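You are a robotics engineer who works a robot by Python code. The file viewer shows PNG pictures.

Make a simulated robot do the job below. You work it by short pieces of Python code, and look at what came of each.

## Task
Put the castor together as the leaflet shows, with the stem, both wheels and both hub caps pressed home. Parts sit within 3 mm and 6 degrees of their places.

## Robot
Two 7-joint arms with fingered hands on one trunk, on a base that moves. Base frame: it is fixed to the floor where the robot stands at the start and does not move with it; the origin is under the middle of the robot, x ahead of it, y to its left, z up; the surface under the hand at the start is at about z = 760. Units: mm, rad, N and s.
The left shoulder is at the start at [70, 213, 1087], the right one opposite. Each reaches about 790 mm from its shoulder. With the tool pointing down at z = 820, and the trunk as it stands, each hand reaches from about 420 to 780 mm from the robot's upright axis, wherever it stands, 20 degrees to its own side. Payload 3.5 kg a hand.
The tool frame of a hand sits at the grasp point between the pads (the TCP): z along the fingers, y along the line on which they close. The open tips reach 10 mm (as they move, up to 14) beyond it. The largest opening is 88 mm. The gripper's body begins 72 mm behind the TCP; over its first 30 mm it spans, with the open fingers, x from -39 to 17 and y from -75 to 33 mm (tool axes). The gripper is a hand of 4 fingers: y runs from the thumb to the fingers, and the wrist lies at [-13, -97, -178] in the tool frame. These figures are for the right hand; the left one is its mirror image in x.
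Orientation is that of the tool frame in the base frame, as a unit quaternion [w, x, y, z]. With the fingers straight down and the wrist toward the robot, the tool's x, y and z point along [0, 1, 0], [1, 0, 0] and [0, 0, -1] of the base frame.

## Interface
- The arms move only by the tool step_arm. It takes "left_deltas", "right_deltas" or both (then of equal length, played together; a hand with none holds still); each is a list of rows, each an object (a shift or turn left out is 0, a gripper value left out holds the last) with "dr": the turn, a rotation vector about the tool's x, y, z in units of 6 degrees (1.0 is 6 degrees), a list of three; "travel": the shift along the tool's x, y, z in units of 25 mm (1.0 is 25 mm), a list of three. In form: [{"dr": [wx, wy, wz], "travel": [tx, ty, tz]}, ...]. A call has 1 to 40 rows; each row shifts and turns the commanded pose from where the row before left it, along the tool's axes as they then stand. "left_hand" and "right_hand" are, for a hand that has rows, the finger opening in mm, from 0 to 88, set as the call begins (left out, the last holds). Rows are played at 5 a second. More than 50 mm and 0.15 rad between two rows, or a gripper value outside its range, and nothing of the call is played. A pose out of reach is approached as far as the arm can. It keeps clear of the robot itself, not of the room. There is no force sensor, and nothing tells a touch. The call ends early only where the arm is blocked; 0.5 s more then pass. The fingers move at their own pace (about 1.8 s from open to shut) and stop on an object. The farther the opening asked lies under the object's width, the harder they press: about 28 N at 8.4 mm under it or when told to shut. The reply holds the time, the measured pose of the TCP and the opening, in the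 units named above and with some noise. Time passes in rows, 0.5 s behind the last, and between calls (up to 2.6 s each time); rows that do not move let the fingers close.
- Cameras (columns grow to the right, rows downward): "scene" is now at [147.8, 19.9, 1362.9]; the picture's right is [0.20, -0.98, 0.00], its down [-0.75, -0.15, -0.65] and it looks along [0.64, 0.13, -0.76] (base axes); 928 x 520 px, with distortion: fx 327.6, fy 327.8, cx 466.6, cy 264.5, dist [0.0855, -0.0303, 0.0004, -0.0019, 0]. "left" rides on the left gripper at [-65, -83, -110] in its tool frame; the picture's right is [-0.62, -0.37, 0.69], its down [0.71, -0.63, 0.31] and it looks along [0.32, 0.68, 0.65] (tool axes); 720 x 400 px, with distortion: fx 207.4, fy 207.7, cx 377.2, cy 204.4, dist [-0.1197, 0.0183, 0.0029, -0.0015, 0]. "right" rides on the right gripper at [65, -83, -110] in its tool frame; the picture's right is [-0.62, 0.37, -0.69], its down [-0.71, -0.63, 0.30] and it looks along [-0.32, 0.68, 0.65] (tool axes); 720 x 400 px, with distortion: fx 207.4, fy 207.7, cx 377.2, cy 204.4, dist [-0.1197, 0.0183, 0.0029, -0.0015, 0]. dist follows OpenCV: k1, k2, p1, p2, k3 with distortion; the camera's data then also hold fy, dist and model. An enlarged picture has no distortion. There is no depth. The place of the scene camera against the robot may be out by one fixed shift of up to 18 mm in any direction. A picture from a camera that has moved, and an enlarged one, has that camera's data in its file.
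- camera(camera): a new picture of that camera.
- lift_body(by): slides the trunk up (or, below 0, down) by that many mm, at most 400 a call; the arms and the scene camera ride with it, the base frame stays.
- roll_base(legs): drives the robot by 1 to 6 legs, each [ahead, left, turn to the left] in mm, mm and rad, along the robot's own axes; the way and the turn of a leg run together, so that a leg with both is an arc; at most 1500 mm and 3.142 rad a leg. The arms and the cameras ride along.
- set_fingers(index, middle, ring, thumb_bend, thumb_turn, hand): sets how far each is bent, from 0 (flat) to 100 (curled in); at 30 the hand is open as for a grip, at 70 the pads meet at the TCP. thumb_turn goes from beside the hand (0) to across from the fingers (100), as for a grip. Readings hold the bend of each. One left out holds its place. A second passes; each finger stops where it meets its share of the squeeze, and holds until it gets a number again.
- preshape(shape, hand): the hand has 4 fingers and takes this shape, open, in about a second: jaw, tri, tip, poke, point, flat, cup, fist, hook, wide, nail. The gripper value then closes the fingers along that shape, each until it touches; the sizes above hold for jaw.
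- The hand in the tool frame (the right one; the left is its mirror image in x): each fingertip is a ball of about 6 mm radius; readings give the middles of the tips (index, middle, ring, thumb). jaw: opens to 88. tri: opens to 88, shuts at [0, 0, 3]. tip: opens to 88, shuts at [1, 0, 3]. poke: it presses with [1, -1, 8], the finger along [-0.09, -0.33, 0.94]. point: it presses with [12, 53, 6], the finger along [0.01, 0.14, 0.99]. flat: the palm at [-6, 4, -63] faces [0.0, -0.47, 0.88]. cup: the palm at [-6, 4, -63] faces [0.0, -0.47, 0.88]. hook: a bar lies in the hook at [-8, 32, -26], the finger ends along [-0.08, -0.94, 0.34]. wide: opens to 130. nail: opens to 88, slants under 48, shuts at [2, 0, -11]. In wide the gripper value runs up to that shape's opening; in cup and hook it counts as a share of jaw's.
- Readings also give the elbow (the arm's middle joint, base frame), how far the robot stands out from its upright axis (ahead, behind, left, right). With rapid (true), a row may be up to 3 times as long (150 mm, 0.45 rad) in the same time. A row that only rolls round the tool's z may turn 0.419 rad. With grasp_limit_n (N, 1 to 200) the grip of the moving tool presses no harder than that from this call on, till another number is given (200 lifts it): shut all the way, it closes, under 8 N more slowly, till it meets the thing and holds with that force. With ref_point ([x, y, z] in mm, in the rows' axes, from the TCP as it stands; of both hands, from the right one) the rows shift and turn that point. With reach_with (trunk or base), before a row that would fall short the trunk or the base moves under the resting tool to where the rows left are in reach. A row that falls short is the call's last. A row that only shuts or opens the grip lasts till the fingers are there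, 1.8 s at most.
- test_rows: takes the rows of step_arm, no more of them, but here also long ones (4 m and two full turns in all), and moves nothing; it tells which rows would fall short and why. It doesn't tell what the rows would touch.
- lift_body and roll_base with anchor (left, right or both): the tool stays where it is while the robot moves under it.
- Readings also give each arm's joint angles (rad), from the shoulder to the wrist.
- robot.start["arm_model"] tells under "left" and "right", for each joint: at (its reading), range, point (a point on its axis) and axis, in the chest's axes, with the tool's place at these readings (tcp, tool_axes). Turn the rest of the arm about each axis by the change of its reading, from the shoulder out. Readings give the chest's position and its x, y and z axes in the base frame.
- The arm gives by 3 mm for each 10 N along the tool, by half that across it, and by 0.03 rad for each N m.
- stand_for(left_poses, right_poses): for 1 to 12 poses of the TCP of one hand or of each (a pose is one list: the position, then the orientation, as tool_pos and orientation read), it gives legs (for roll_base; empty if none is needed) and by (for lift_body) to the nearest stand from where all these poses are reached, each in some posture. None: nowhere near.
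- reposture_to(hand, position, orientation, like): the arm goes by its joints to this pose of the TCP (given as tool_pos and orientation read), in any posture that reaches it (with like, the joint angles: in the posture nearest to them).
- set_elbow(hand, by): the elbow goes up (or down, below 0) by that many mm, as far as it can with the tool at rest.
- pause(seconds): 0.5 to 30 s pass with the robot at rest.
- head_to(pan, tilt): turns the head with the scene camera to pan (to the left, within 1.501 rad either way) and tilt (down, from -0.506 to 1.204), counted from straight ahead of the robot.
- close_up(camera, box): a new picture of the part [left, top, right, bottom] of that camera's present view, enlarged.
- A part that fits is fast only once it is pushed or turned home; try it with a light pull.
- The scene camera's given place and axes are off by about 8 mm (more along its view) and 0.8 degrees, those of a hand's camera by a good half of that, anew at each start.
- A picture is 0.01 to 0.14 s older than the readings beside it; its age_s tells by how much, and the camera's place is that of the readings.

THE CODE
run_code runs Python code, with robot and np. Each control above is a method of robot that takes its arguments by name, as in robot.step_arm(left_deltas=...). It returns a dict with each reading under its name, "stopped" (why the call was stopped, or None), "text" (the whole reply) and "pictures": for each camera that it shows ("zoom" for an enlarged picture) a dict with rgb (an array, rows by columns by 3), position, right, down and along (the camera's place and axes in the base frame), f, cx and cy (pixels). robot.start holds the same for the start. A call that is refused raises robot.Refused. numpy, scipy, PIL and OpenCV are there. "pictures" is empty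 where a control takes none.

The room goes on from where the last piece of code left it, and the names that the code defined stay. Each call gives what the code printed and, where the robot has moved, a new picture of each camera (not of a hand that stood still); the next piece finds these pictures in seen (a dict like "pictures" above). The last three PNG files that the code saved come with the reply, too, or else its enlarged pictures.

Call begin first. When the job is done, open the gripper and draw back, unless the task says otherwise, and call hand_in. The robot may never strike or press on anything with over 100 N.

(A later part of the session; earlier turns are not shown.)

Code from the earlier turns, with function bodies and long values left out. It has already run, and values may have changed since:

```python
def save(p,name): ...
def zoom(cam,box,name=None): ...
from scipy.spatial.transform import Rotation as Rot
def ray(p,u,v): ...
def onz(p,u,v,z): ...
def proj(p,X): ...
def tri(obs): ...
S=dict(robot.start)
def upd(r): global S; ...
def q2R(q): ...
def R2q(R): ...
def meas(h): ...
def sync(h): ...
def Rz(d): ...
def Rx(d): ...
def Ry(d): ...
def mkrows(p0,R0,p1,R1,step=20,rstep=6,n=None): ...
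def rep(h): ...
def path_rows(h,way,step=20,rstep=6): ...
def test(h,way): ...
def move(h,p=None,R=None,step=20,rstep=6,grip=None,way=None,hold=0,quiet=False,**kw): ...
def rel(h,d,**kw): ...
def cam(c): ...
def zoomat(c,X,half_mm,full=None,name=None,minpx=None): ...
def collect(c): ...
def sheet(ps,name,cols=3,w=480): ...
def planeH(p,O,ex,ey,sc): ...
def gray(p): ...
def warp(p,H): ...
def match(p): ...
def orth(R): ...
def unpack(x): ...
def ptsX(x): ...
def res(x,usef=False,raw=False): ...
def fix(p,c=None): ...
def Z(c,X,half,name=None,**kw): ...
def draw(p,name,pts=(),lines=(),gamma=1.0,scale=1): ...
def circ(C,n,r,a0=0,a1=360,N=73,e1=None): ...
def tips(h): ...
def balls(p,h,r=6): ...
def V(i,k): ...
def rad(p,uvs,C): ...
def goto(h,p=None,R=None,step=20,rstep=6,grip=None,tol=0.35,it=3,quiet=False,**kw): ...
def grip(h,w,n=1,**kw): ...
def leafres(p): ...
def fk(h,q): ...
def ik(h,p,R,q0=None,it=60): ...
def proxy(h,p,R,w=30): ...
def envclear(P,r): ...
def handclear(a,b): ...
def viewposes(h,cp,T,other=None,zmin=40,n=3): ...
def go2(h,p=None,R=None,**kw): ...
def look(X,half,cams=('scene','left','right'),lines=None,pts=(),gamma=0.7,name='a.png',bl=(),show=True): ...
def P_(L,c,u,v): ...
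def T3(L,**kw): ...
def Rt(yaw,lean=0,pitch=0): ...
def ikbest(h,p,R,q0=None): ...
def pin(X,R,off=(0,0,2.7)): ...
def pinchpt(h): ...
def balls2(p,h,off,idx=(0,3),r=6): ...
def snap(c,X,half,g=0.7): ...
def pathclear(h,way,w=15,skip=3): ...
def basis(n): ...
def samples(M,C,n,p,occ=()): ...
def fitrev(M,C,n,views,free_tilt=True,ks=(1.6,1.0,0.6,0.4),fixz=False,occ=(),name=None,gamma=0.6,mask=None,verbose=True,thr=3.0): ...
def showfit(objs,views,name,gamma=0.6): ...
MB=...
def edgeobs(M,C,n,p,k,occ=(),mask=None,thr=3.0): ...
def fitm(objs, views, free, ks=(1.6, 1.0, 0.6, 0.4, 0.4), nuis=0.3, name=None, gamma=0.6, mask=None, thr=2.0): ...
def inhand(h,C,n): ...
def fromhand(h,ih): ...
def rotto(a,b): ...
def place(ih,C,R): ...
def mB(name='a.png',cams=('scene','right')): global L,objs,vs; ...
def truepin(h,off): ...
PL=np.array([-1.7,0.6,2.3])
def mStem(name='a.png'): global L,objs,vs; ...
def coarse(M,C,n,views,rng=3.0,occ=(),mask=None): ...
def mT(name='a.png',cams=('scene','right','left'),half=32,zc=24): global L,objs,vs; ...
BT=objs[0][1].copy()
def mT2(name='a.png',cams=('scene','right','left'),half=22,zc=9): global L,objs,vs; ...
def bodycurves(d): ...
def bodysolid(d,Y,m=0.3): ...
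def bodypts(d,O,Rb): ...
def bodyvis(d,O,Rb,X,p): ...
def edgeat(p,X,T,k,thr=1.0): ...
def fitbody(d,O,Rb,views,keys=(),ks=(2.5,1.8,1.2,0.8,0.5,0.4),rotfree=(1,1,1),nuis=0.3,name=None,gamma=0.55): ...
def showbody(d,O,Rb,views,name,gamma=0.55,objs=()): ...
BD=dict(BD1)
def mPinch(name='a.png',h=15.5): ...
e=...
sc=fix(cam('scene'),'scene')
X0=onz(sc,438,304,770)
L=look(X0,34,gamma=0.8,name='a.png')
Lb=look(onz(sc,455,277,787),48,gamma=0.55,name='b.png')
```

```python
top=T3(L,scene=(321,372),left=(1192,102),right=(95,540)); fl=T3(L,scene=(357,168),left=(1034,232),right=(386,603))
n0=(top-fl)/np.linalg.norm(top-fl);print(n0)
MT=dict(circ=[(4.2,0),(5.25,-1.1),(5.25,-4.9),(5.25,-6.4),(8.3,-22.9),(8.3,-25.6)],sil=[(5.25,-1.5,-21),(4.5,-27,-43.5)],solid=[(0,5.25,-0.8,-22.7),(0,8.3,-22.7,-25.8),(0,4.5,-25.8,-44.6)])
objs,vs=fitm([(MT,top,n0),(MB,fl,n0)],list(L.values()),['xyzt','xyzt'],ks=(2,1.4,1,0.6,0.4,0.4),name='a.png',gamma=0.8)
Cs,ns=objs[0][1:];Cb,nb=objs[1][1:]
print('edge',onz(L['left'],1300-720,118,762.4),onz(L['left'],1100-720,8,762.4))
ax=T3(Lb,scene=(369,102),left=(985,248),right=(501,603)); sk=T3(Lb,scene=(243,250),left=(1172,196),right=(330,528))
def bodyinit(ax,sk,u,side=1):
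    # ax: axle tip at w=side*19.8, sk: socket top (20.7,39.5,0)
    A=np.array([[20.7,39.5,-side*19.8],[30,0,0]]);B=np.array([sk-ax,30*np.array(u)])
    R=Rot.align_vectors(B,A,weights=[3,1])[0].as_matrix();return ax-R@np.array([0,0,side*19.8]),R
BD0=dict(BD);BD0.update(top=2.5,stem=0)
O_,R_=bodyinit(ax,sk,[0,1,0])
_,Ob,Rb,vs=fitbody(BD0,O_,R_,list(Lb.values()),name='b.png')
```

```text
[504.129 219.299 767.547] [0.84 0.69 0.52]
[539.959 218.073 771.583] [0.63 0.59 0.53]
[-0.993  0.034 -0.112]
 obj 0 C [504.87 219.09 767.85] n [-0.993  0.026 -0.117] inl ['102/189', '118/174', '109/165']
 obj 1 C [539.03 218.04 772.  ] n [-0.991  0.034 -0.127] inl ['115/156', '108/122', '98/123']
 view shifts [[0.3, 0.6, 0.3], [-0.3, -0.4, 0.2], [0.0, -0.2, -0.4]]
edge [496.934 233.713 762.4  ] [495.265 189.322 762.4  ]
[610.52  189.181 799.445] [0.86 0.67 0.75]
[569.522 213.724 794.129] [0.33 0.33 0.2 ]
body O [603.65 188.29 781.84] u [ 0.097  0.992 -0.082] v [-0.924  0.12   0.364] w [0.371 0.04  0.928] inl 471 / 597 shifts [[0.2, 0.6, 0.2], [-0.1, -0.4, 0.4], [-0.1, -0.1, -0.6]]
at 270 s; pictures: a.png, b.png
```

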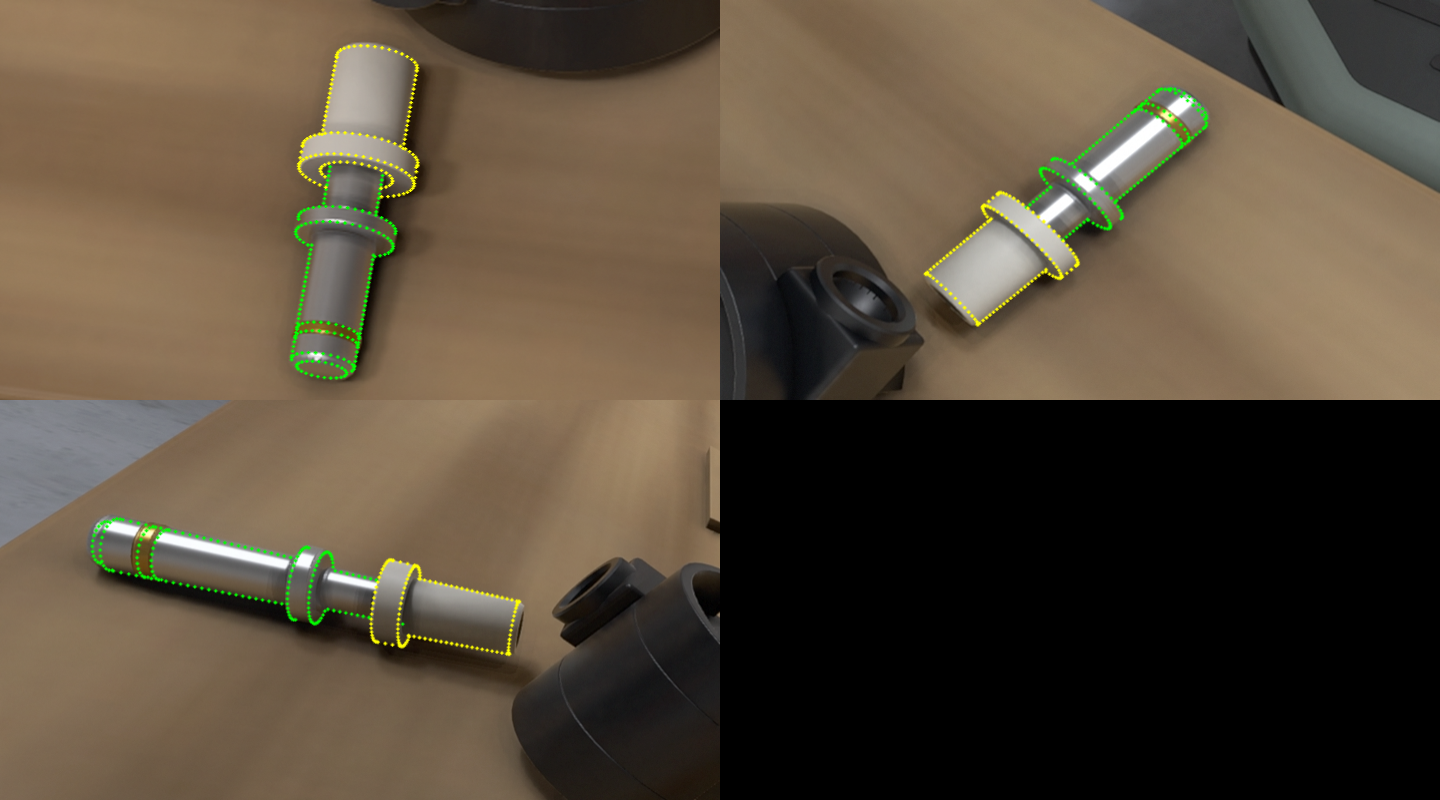

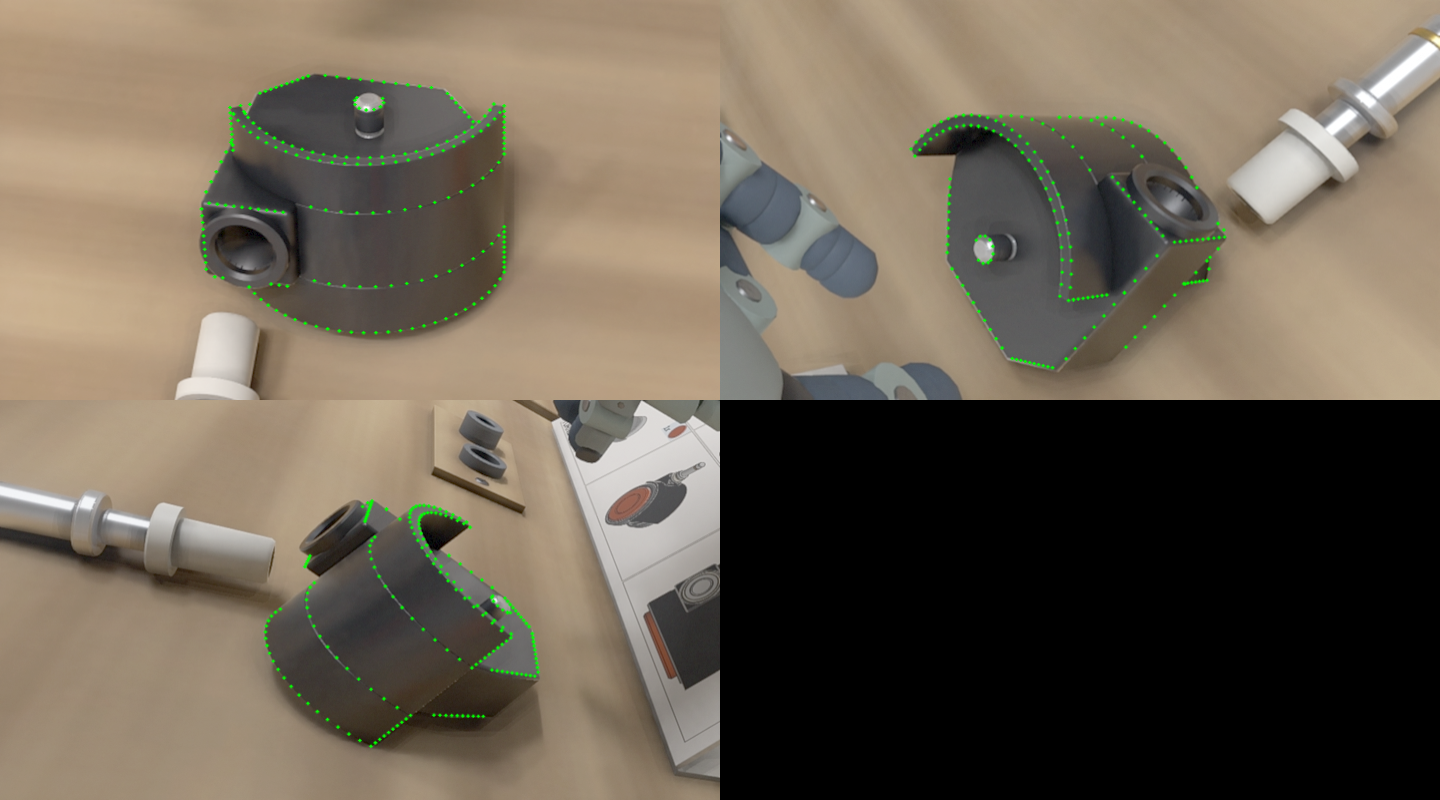

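```python
G=Cs-16*ns; print(G)
for lean in(45,52,60):
    R1=Rt(-91.5,lean)
    for sh_ in([0,0,0],[0,0,80],[-100,0,0]):
        q,e_,mg=ikbest('left',G-R1@PL-sh_,R1); print(lean,sh_,round(e_,4),round(mg,2),q.round(2))
R1=Rt(-91.5,52)
print(test('left',[([560,240,860],None),(G+[0,0,50]-R1@PL,R1),(G-R1@PL,R1)]))
```

```text
[520.759 218.676 769.715]
45 [0, 0, 0] 0.0013 0.26 [ 1.91  0.16 -0.14  2.25 -1.16  0.6  -2.63]
45 [0, 0, 80] 0.0015 0.32 [ 1.62  0.23 -0.03  2.01 -1.12  0.61 -2.68]
45 [-100, 0, 0] 0.0 0.61 [ 1.96  0.24  0.05  1.9  -0.75  0.39 -2.25]
52 [0, 0, 0] 0.0002 0.07 [ 1.79  0.21 -0.13  2.25 -1.35  0.65 -2.93]
52 [0, 0, 80] 0.0 0.1 [ 1.51  0.21 -0.06  1.97 -1.34  0.67 -2.9 ]
52 [-100, 0, 0] 0.0015 0.56 [ 1.9   0.23  0.01  1.92 -0.91  0.5  -2.43]
60 [0, 0, 0] 0.2189 0.01 [ 1.66  0.28 -0.06  2.23 -1.46  0.64 -2.99]
60 [0, 0, 80] 0.1405 0.01 [ 1.39  0.24 -0.03  1.91 -1.46  0.67 -2.99]
60 [-100, 0, 0] 0.0 0.34 [ 1.8   0.24 -0.01  1.9  -1.1   0.59 -2.66]
every row is in reach
left fingertips at the last pose, as now bent (base frame): [[522.0, 203.0, 771.0], [492.0, 223.0, 804.0], [495.0, 226.0, 819.0], [522.0, 236.0, 772.0]]
at 270 s; pictures: scene
```

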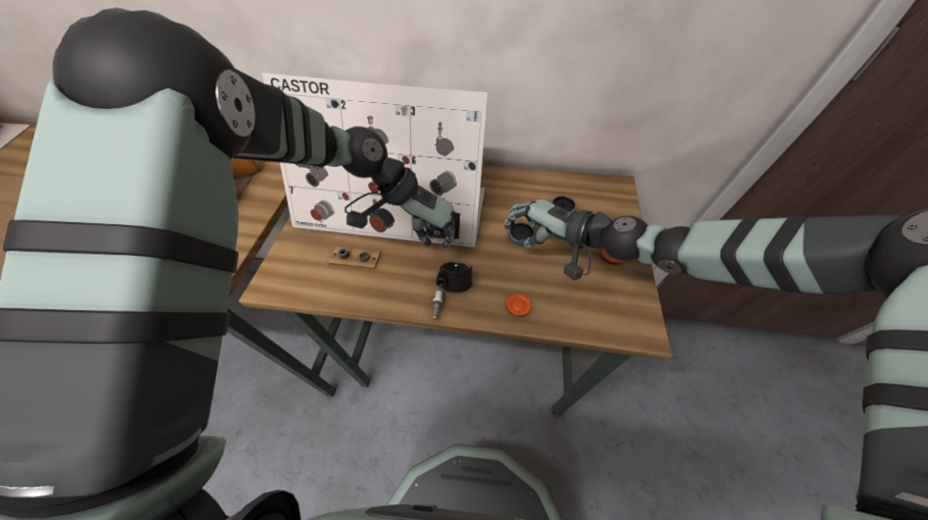

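```python
R1=Rt(-91.5,48)
way=[([560,240,870],None),(G+[0,0,55]-R1@PL,R1),(G+[0,0,14]-R1@PL,R1)]
print(pathclear('left',way+[(G-R1@PL,R1)]))
sync('left'); move('left',way=way[:2],grip=26); go2('left',*way[2],step=8,hold=2)
def mLy(name='a.png',h=16,cams=('left','right'),half=24):
    global objs,vs,L
    L=look(G+[0,0,4],half,cams=cams,show=False);V_=list(L.values())
    objs,vs=fitm([(MT,Cs,ns),(MB,Cb,nb)],V_,['',''],ks=(2.5,1.6,1,0.6,0.4),nuis=0.02)
    ims=[]
    for p in vs:
        im=draw(p,None,gamma=0.8,pts=[G],lines=[np.array([Cs,Cs-45*ns])]);ims.append(im)
    sheet(ims,name,2,720)
    shl=vs[0]['position']-L['left']['position']
    e=G-shl-truepin('left',PL);print('stem - pinch (base)',e);return e
e=mLy()
```

```text
[[111.0, 91.0], [69.0, 147.0], [28.0, 165.0], [14.0, 158.0]]
left pos [519.7 219.3 828.9] err [-0.503  0.01   1.383] roterr(base,deg) [ 0.08 -0.16 -0.09] w 22.5
left pos [522.  220.1 786.3] err [ 1.797  0.81  -0.217] roterr(base,deg) [ 0.08 -0.16 -0.09] w 22.5
 obj 0 C [504.87 219.09 767.85] n [-0.993  0.026 -0.117] inl ['100/165', '87/131']
 obj 1 C [539.03 218.04 772.  ] n [-0.991  0.034 -0.127] inl ['44/84', '104/127']
 view shifts [[2.1, -1.7, 0.0], [-0.0, 0.2, -0.5]]
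stem - pinch (base) [ -3.865   0.87  -13.804]
at 275 s; pictures: scene, left, a.png
```

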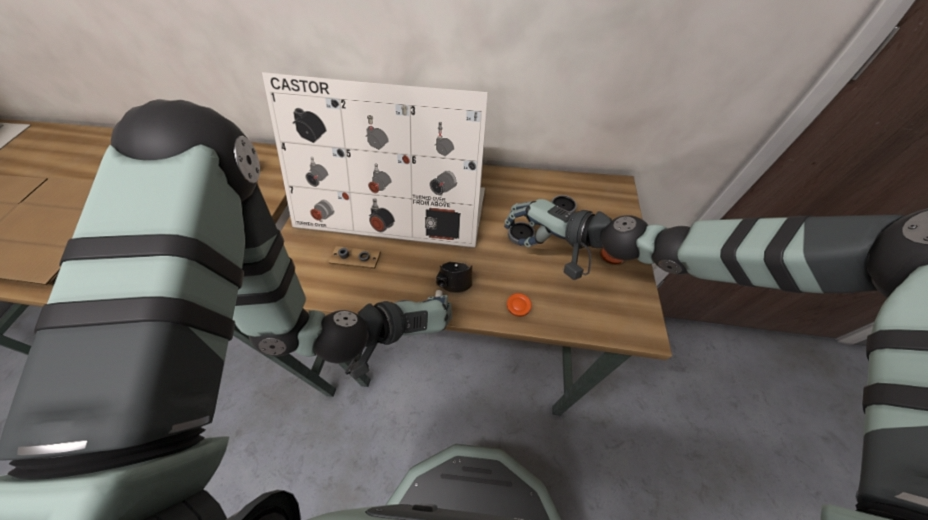

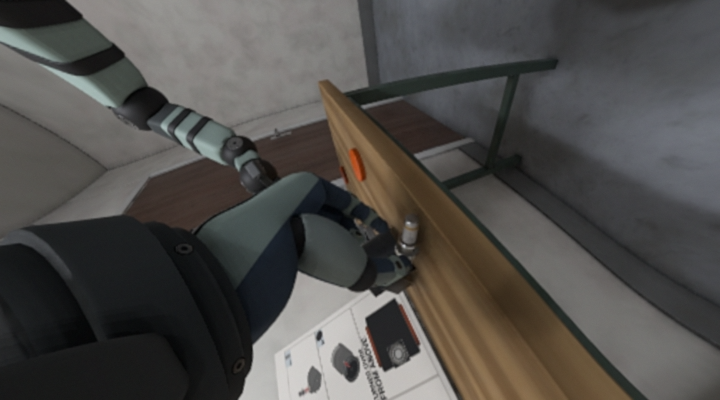

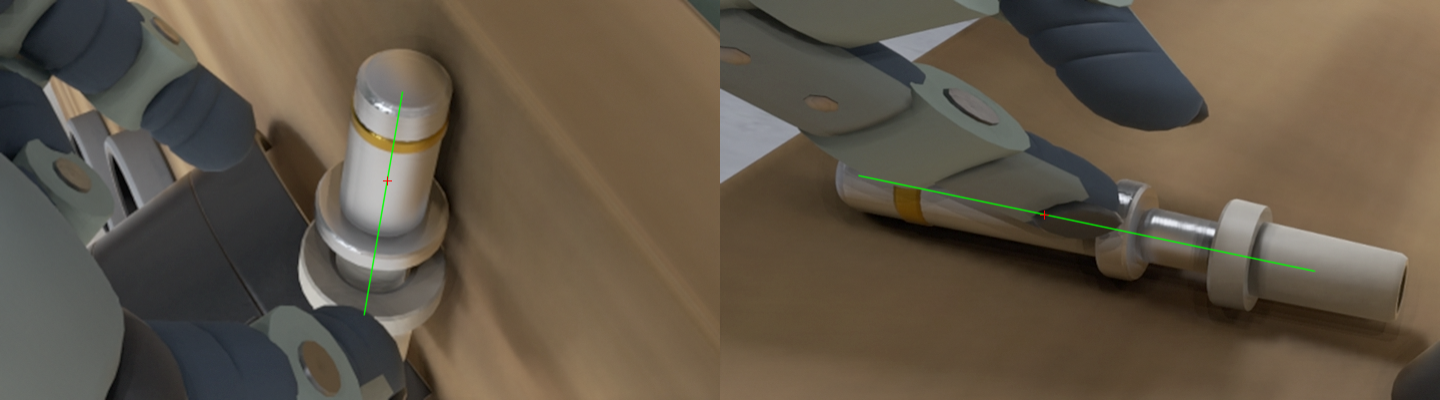

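```python
L2=dict(zip(L,vs))
ti=T3(L2,left=(207,122),right=(1062,180)); tt=T3(L2,left=(352,360),right=(1150,82))
e2=G-(ti+tt)/2; print('by tips',e2)
d=(e+e2)/2; d[0]-=0.7
rel('left',d+[0,0,4],step=4,hold=1); rel('left',[0,0,-4],step=2,hold=2)
e=mLy(half=20)
```

```text
[523.115 199.507 786.837] [1.82 1.82]
[523.967 238.834 786.435] [2.74 2.74]
by tips [ -2.782  -0.495 -16.921]
left pos [517.3 220.  774. ] err [ 1.121  0.522 -1.154] roterr(base,deg) [ 0.08 -0.26 -0.09] w 22.5
left pos [517.3 218.4 770.1] err [ 1.121 -1.078 -1.054] roterr(base,deg) [ 0.08 -0.16 -0.09] w 22.5
 obj 0 C [504.87 219.09 767.85] n [-0.993  0.026 -0.117] inl ['85/173', '78/155']
 obj 1 C [539.03 218.04 772.  ] n [-0.991  0.034 -0.127] inl ['12/32', '93/106']
 view shifts [[2.7, -0.6, 1.3], [-0.1, 0.8, -1.0]]
stem - pinch (base) [0.178 1.485 1.113]
at 277 s; pictures: scene, left, a.png
```

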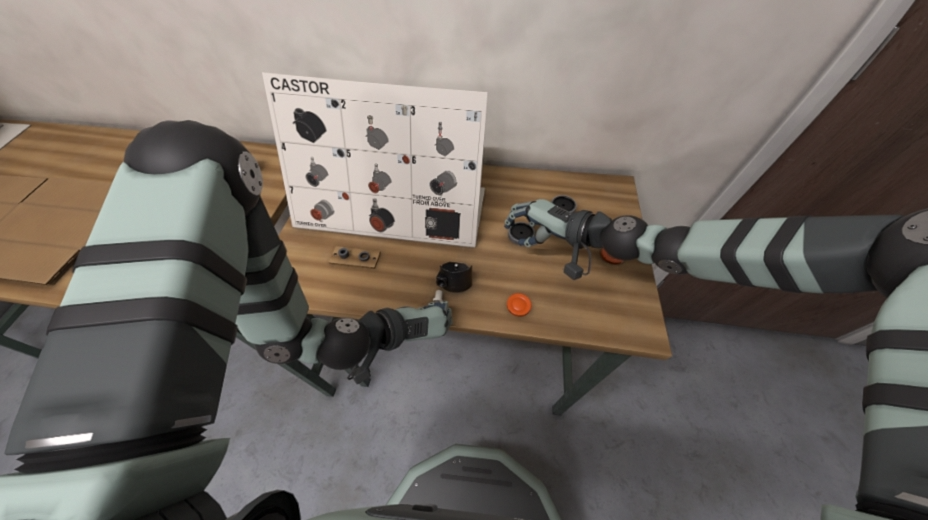

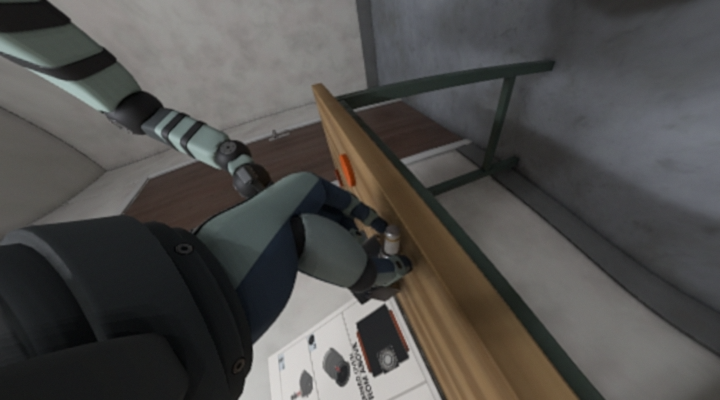

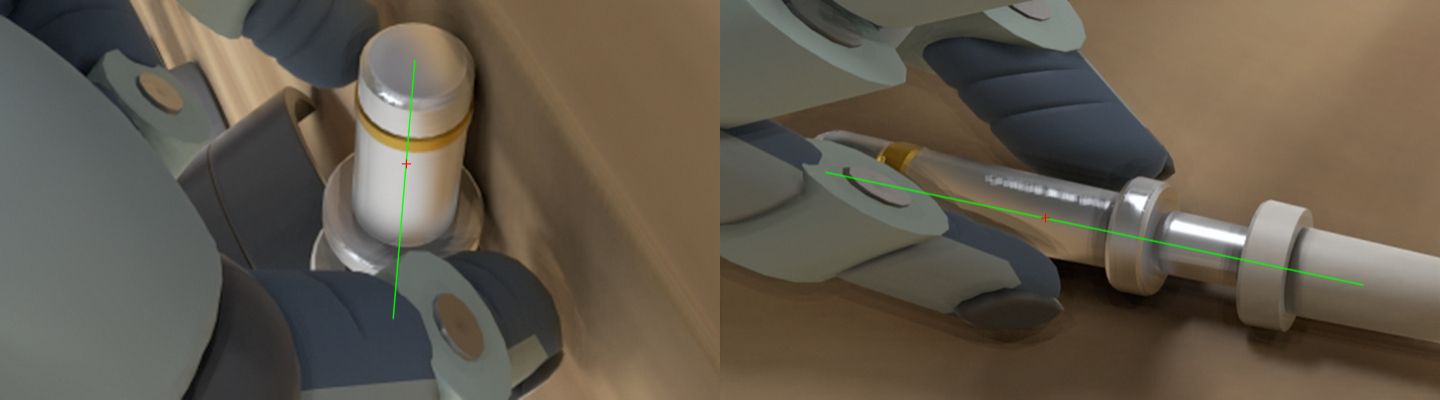

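```python
grip('left',0,7,grasp_limit_n=2.5)
ims=[snap('left',G,20,0.8),snap('right',G+[12,0,0],26,0.8)]
rel('left',[0,0,3],step=1.5,hold=2); print(S['left_fingertips'])
upd(robot.pause(seconds=1.5))
ims+=[snap('left',G,20,0.8),snap('right',G+[12,0,0],26,0.8)]
sheet(ims,'a.png',2,720)
```

```text
left w 6.0 [[-1.0, 7.8, 4.1], [7.3, -3.4, -42.8], [21.6, -6.5, -49.8], [0.0, -11.1, 2.4]] [66.0, 95.0, 97.0, 66.0, 100.0]
left pos [516.9 220.  774.1] err [ 0.721  0.522 -0.054] roterr(base,deg) [ 0.08 -0.16 -0.09] w 6.0
[[-1.0, 7.8, 4.1], [6.8, -2.2, -43.4], [21.2, -5.1, -50.5], [0.0, -12.3, 1.6]]
at 281 s; pictures: scene, left, a.png
```

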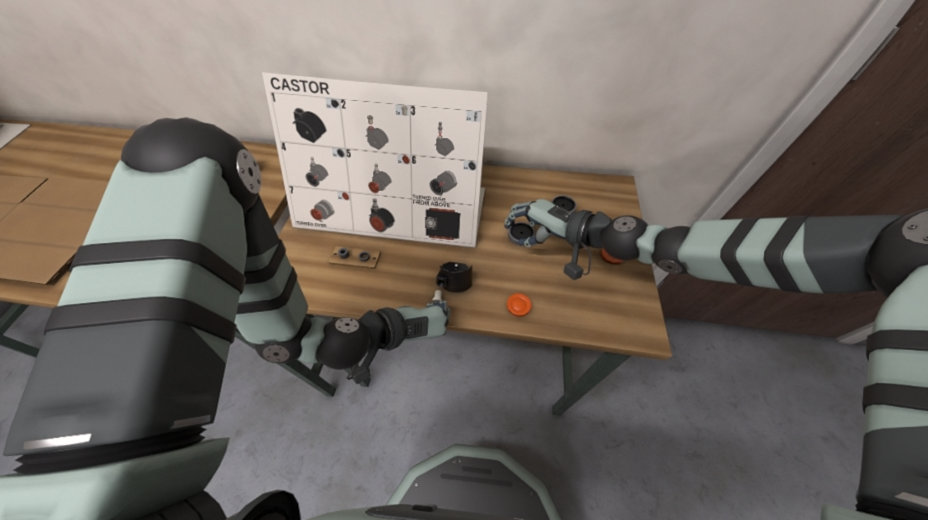

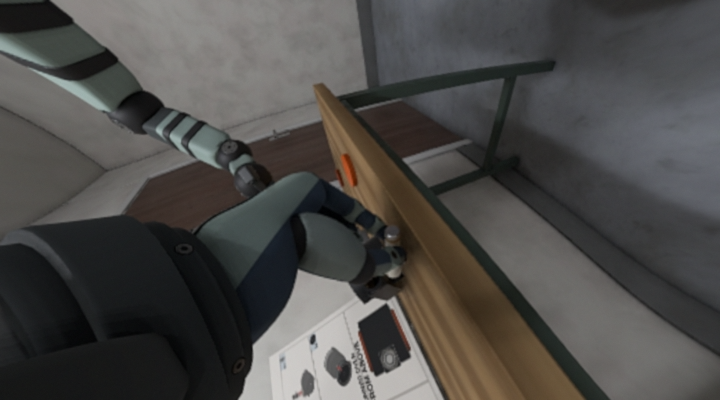

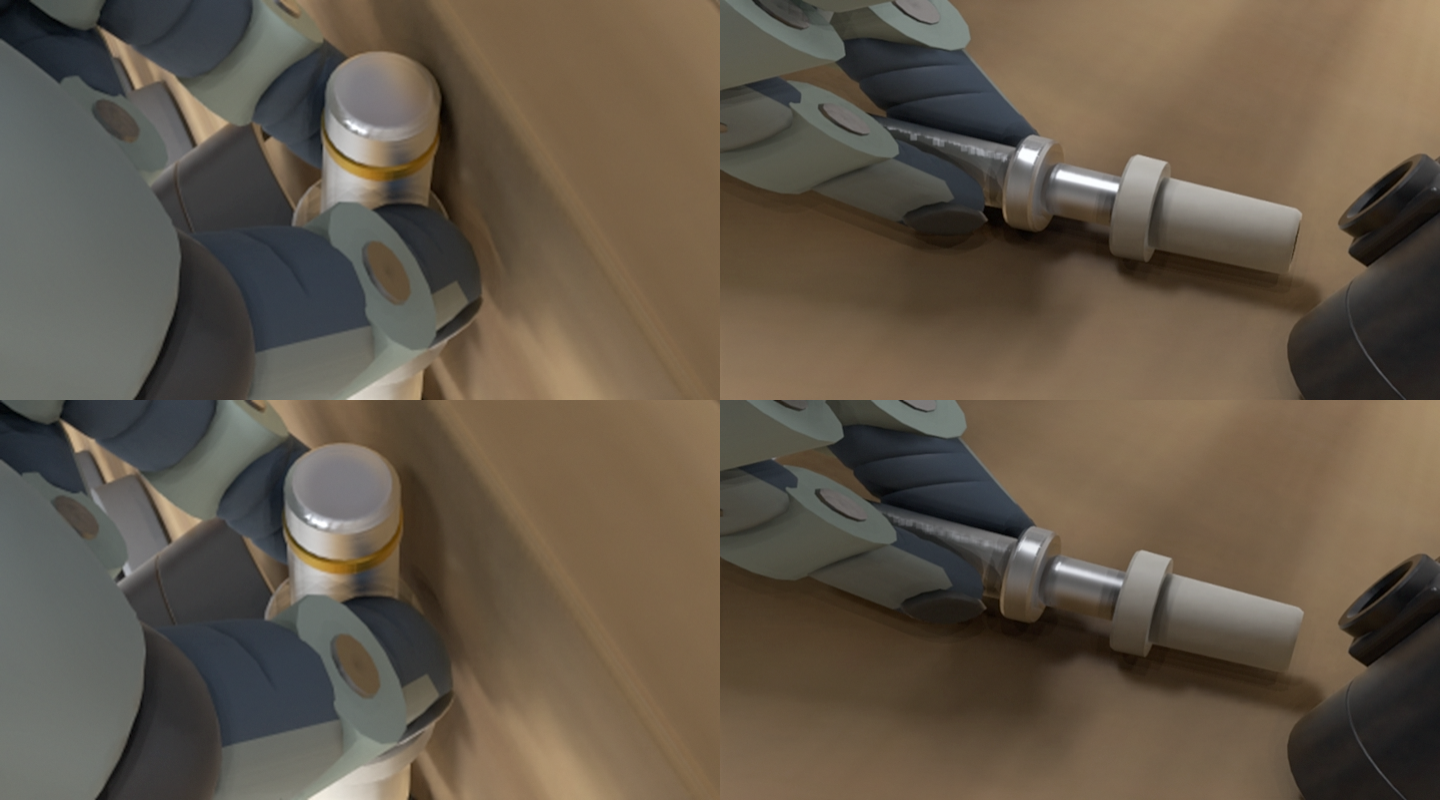

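```python
rel('left',[0,0,4],step=2,hold=1,quiet=True)
ims=[snap('right',G+[12,0,3],26,0.8)]
rel('left',[0,45,0],step=6,hold=1); 
if S['left_gripper_width']>3:
    Q=np.array([562,305,777.5]);R1d=Rt(-60,48)
    move('left',Q-R1d@PL,R1d,step=6,rstep=3,hold=2)
Cg=truepin('left',PL); ng=Rz(31.5)@ns
L=look(Cg-12*ng,34,cams=('left','right','scene'),gamma=0.8)
```

```text
left pos [517.3 264.6 776.6] err [ 1.121  0.122 -1.554] roterr(base,deg) [ 0.08 -0.16 -0.09] w 6.0
left pos [563.9 305.  779.6] err [ 2.695 -0.234 -0.702] roterr(base,deg) [-0.09 -0.06  0.16] w 6.0
at 287 s; pictures: scene, left, a.png
```

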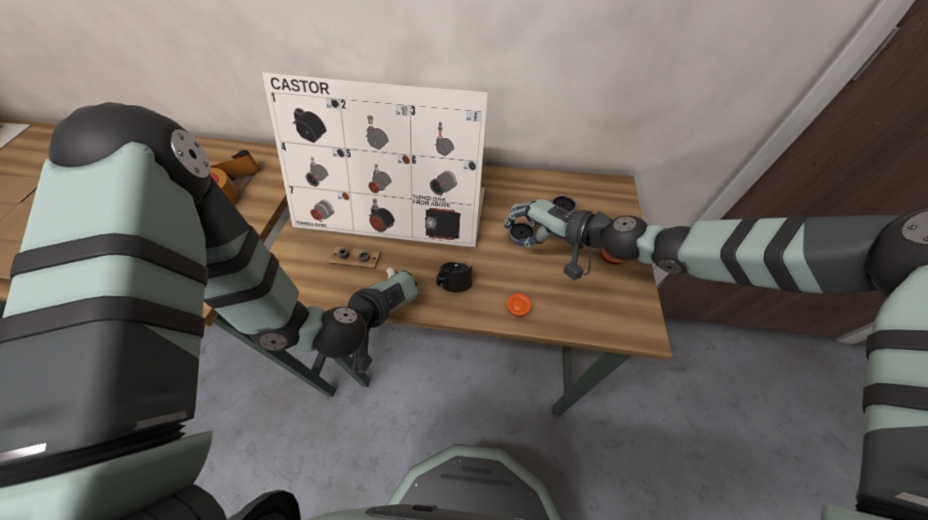

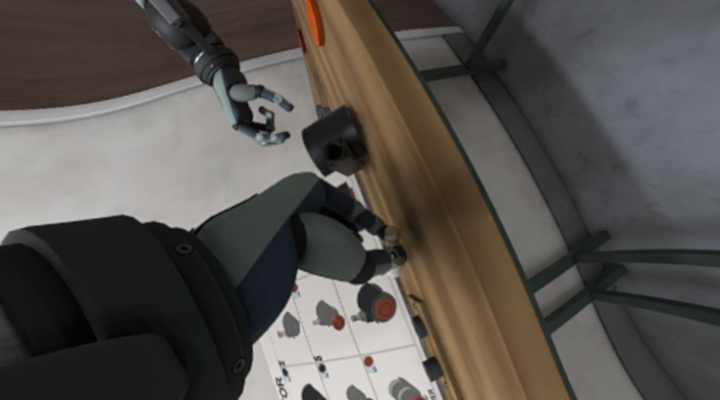

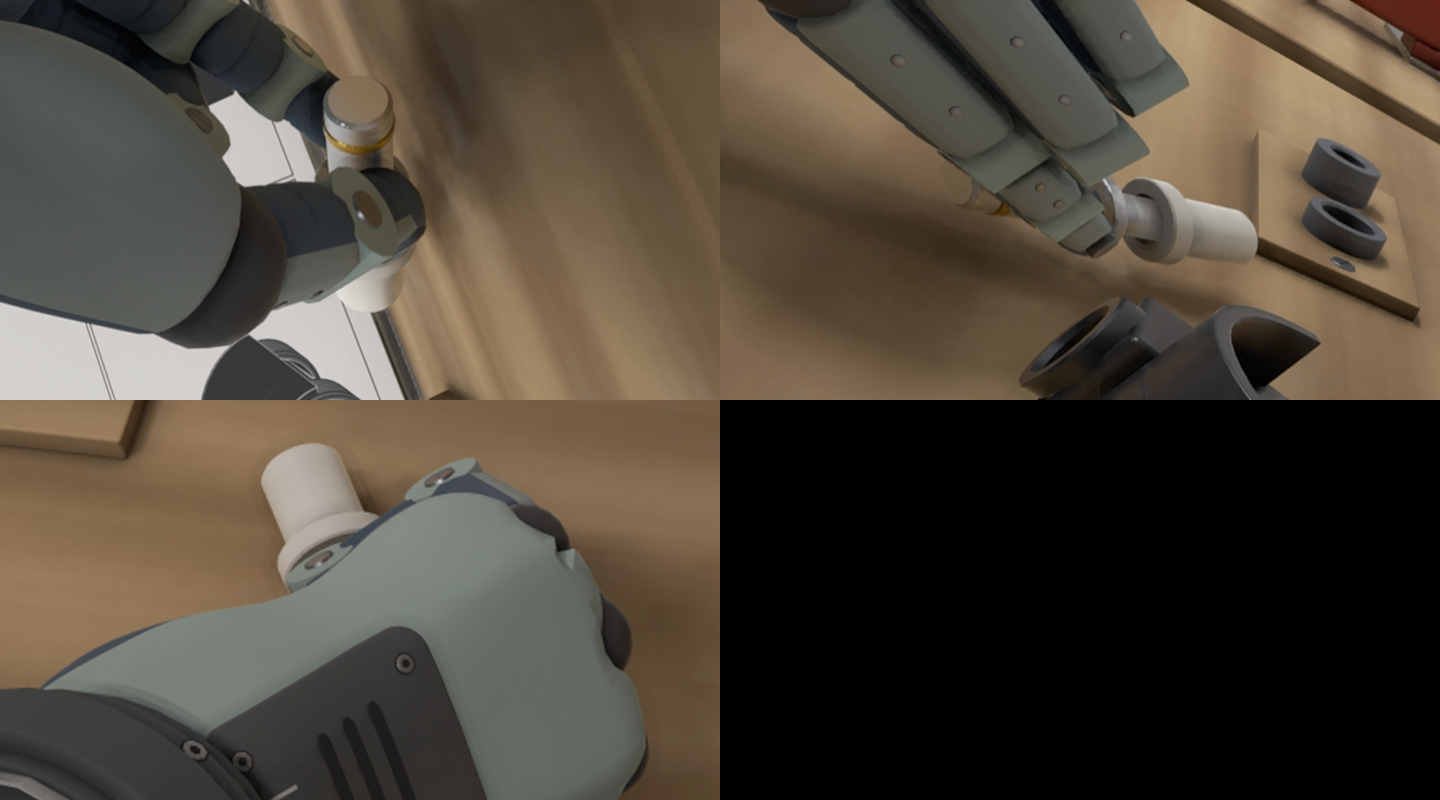

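```python
V_=list(L.values()); C0=Cg+16*ng; B0=C0-34.3*ng
B0=coarse(MB,B0,ng,V_[1:]); 
objs,vs=fitm([(MT,B0+34.3*ng,ng),(MB,B0,ng)],V_,['xyzt','xyzt'],ks=(2,1.4,1,0.6,0.4,0.4),name='a.png',gamma=0.8)
nb_=objs[1][2]; E=objs[1][1]-21.5*nb_; IHe=inhand('left',E,nb_); print(E,IHe,np.degrees(np.arcsin(nb_[2])))
th0=np.degrees(np.arcsin(nb_[2]))
def uprow(th,yaw,xy,clear=1.5):
    R=Rt(yaw,48-(th-th0)); z=762.4+max(7*np.cos(np.radians(th)),10*np.cos(np.radians(th))-17.7*np.sin(np.radians(th)))+clear
    return place(IHe,[*xy,z],R),R
way=[uprow(0,-55,(585,310),4),uprow(15,-50,(580,305),3),uprow(30,-45,(575,300),2),uprow(45,-45,(575,300)),uprow(60,-45,(575,300)),uprow(75,-45,(575,300)),uprow(90,-45,(575,300))]
print(pathclear('left',way),test('left',way)[:50])
```

```text
obj 0 C [550.96 296.77 775.94] n [-0.821 -0.569 -0.053] inl ['80/134', '86/145', '27/48']
 obj 1 C [581.44 315.71 778.78] n [-0.849 -0.526 -0.052] inl ['29/55', '108/146', '94/114']
 view shifts [[-0.1, -0.2, -0.1], [-0.1, -0.1, -0.1], [0.2, 0.3, 0.2]]
[599.694 327.011 779.895] (array([28.326, -1.051, 31.021]), array([-0.707,  0.028, -0.707])) -2.982887998990765
[[22.0, 116.0], [23.0, 120.0], [33.0, 116.0], [44.0, 108.0], [52.0, 98.0], [50.0, 86.0], [40.0, 67.0]] every row is in reach
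left fingertips at the last
at 287 s; pictures: scene, a.png
```

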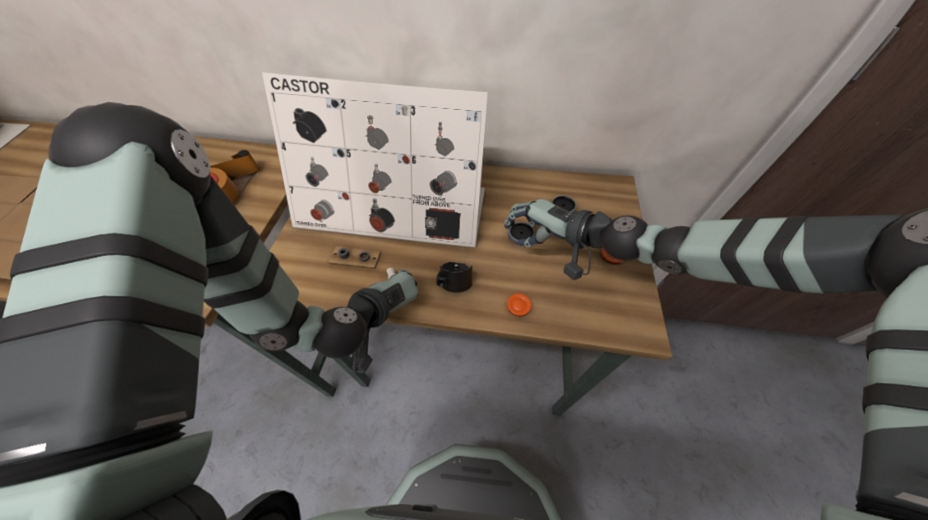

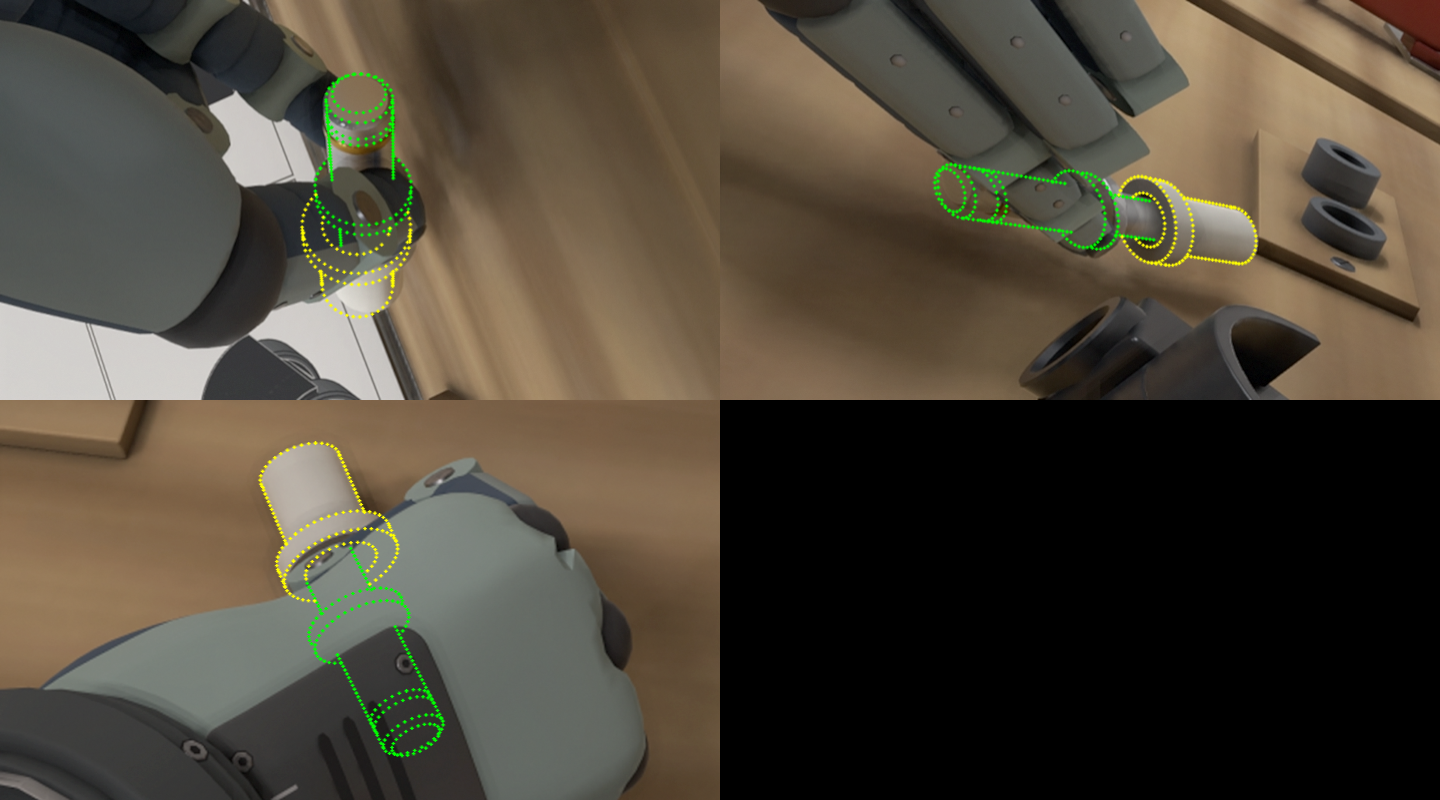

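```python
sync('left')
way=[uprow(0,-55,(585,310),3),uprow(15,-50,(580,305),2),uprow(30,-45,(575,300),1.2),uprow(45,-45,(575,300),0.5)]
move('left',way=way,step=4,rstep=3,hold=2)
E,n_=fromhand('left',IHe); print(E,n_)
L=look(E+22*n_,30,cams=('left','right','scene'),gamma=0.8)
```

```text
left pos [553.8 279.5 798.6] err [-1.907  0.279 -0.262] roterr(base,deg) [-0.31  0.14 -0.08] w 6.0
[573.047 300.084 767.43 ] [-0.479 -0.515  0.711]
at 293 s; pictures: scene, left, a.png
```

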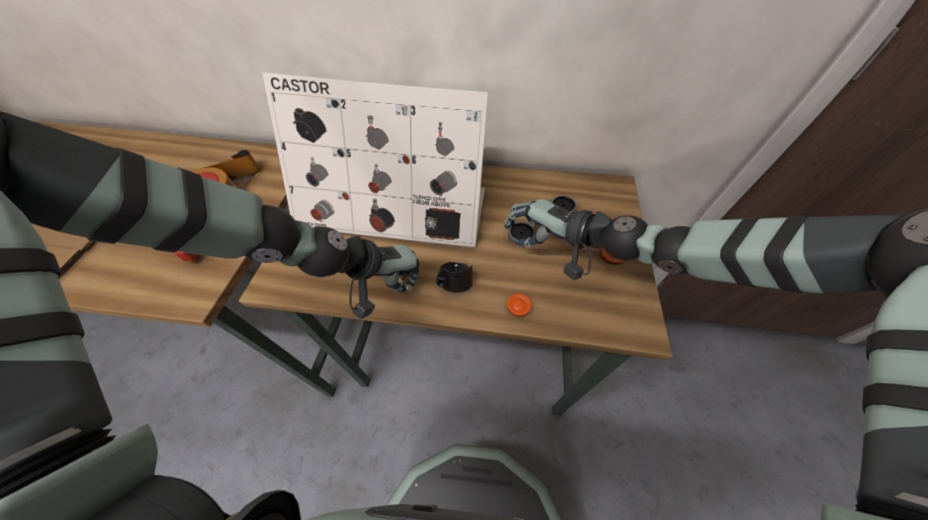

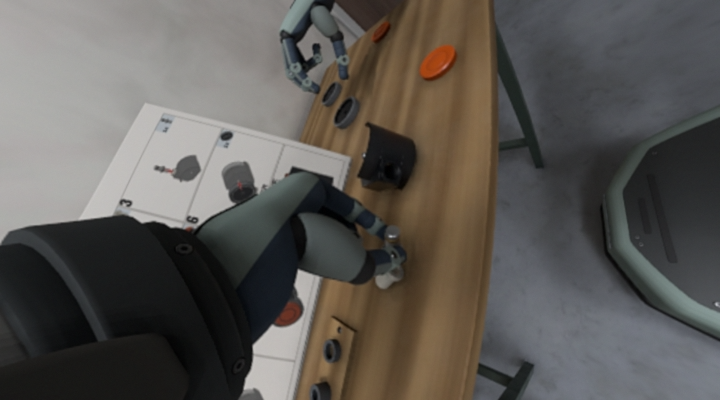

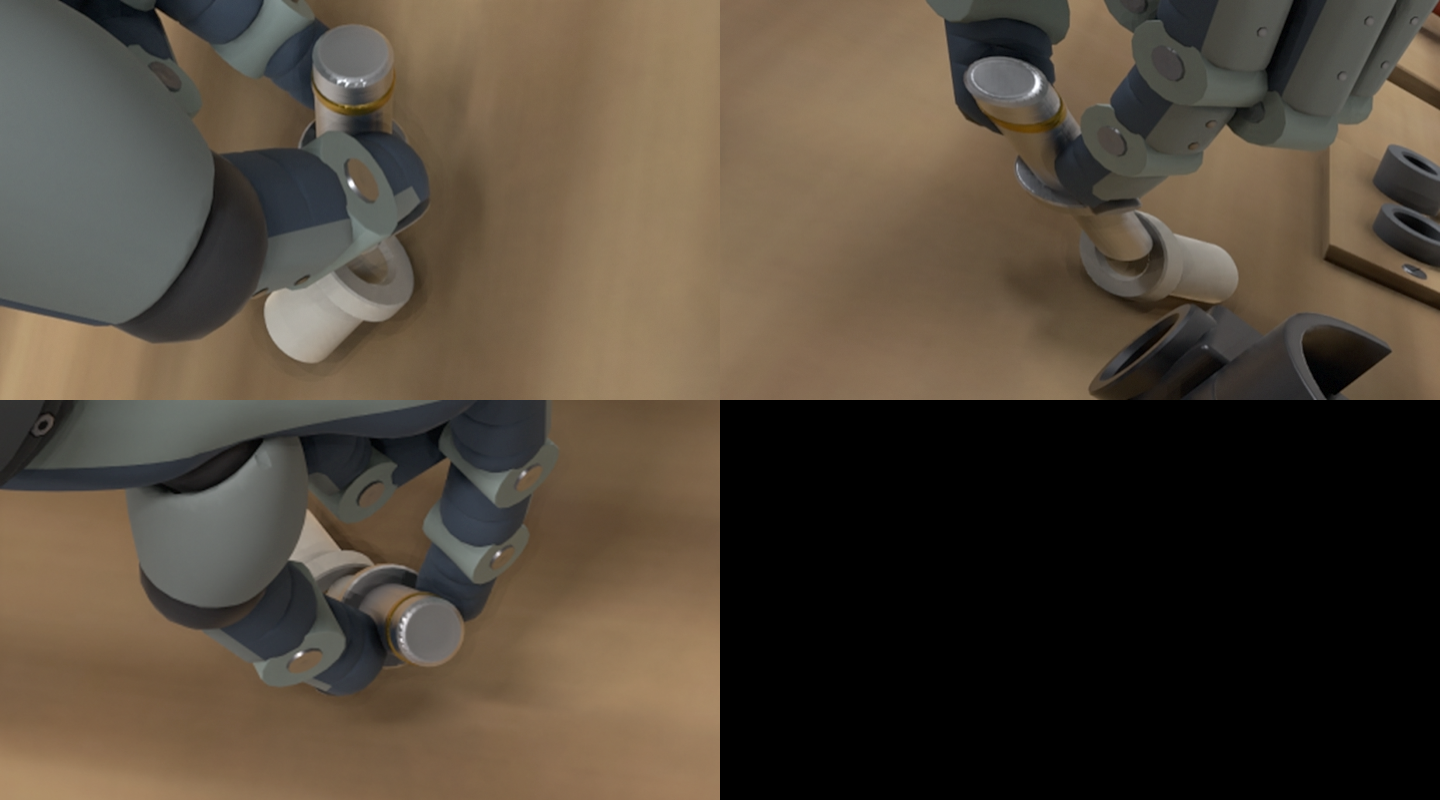

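```python
rel('left',12*n_+[0,0,4],step=4,quiet=True); rel('left',[0,0,15],step=6,quiet=True)
Ru=Rt(-25,48-(90-th0)); Q=np.array([560,330,830.])
move('left',Q-Ru@PL,Ru,step=8,rstep=4,hold=2)
Cg=truepin('left',PL)+[0,0,16]
MT=dict(circ=[(4.2,0),(5.25,-1.1),(5.25,-4.9),(5.25,-6.4),(8.3,-22.9),(8.3,-25.6),(3.6,-45.6)],sil=[(5.25,-1.5,-21),(4.5,-27,-43.5)],solid=[(0,5.25,-0.8,-22.7),(0,8.3,-22.7,-25.8),(0,4.5,-25.8,-44.6)])
L=look(Cg-[0,0,22],28,show=False);V_=list(L.values());zz=np.array([0,0,1.])
C_=coarse(MT,Cg,zz,V_,4.0)
objs,vs=fitm([(MT,C_,zz)],V_,['xyzt'],ks=(3,2,1.2,0.6,0.4,0.4),name='a.png',gamma=0.8)
```

```text
left pos [558.1 335.3 829.2] err [-2.552  2.483 -1.225] roterr(base,deg) [-0.23  0.16 -0.15] w 6.0
 obj 0 C [556.93 329.79 843.98] n [ 0.007 -0.027  1.   ] inl ['102/179', '84/148', '125/221']
 view shifts [[0.2, 0.4, 0.3], [-0.3, -0.4, 0.1], [0.1, -0.1, -0.4]]
at 298 s; pictures: scene, left, a.png
```

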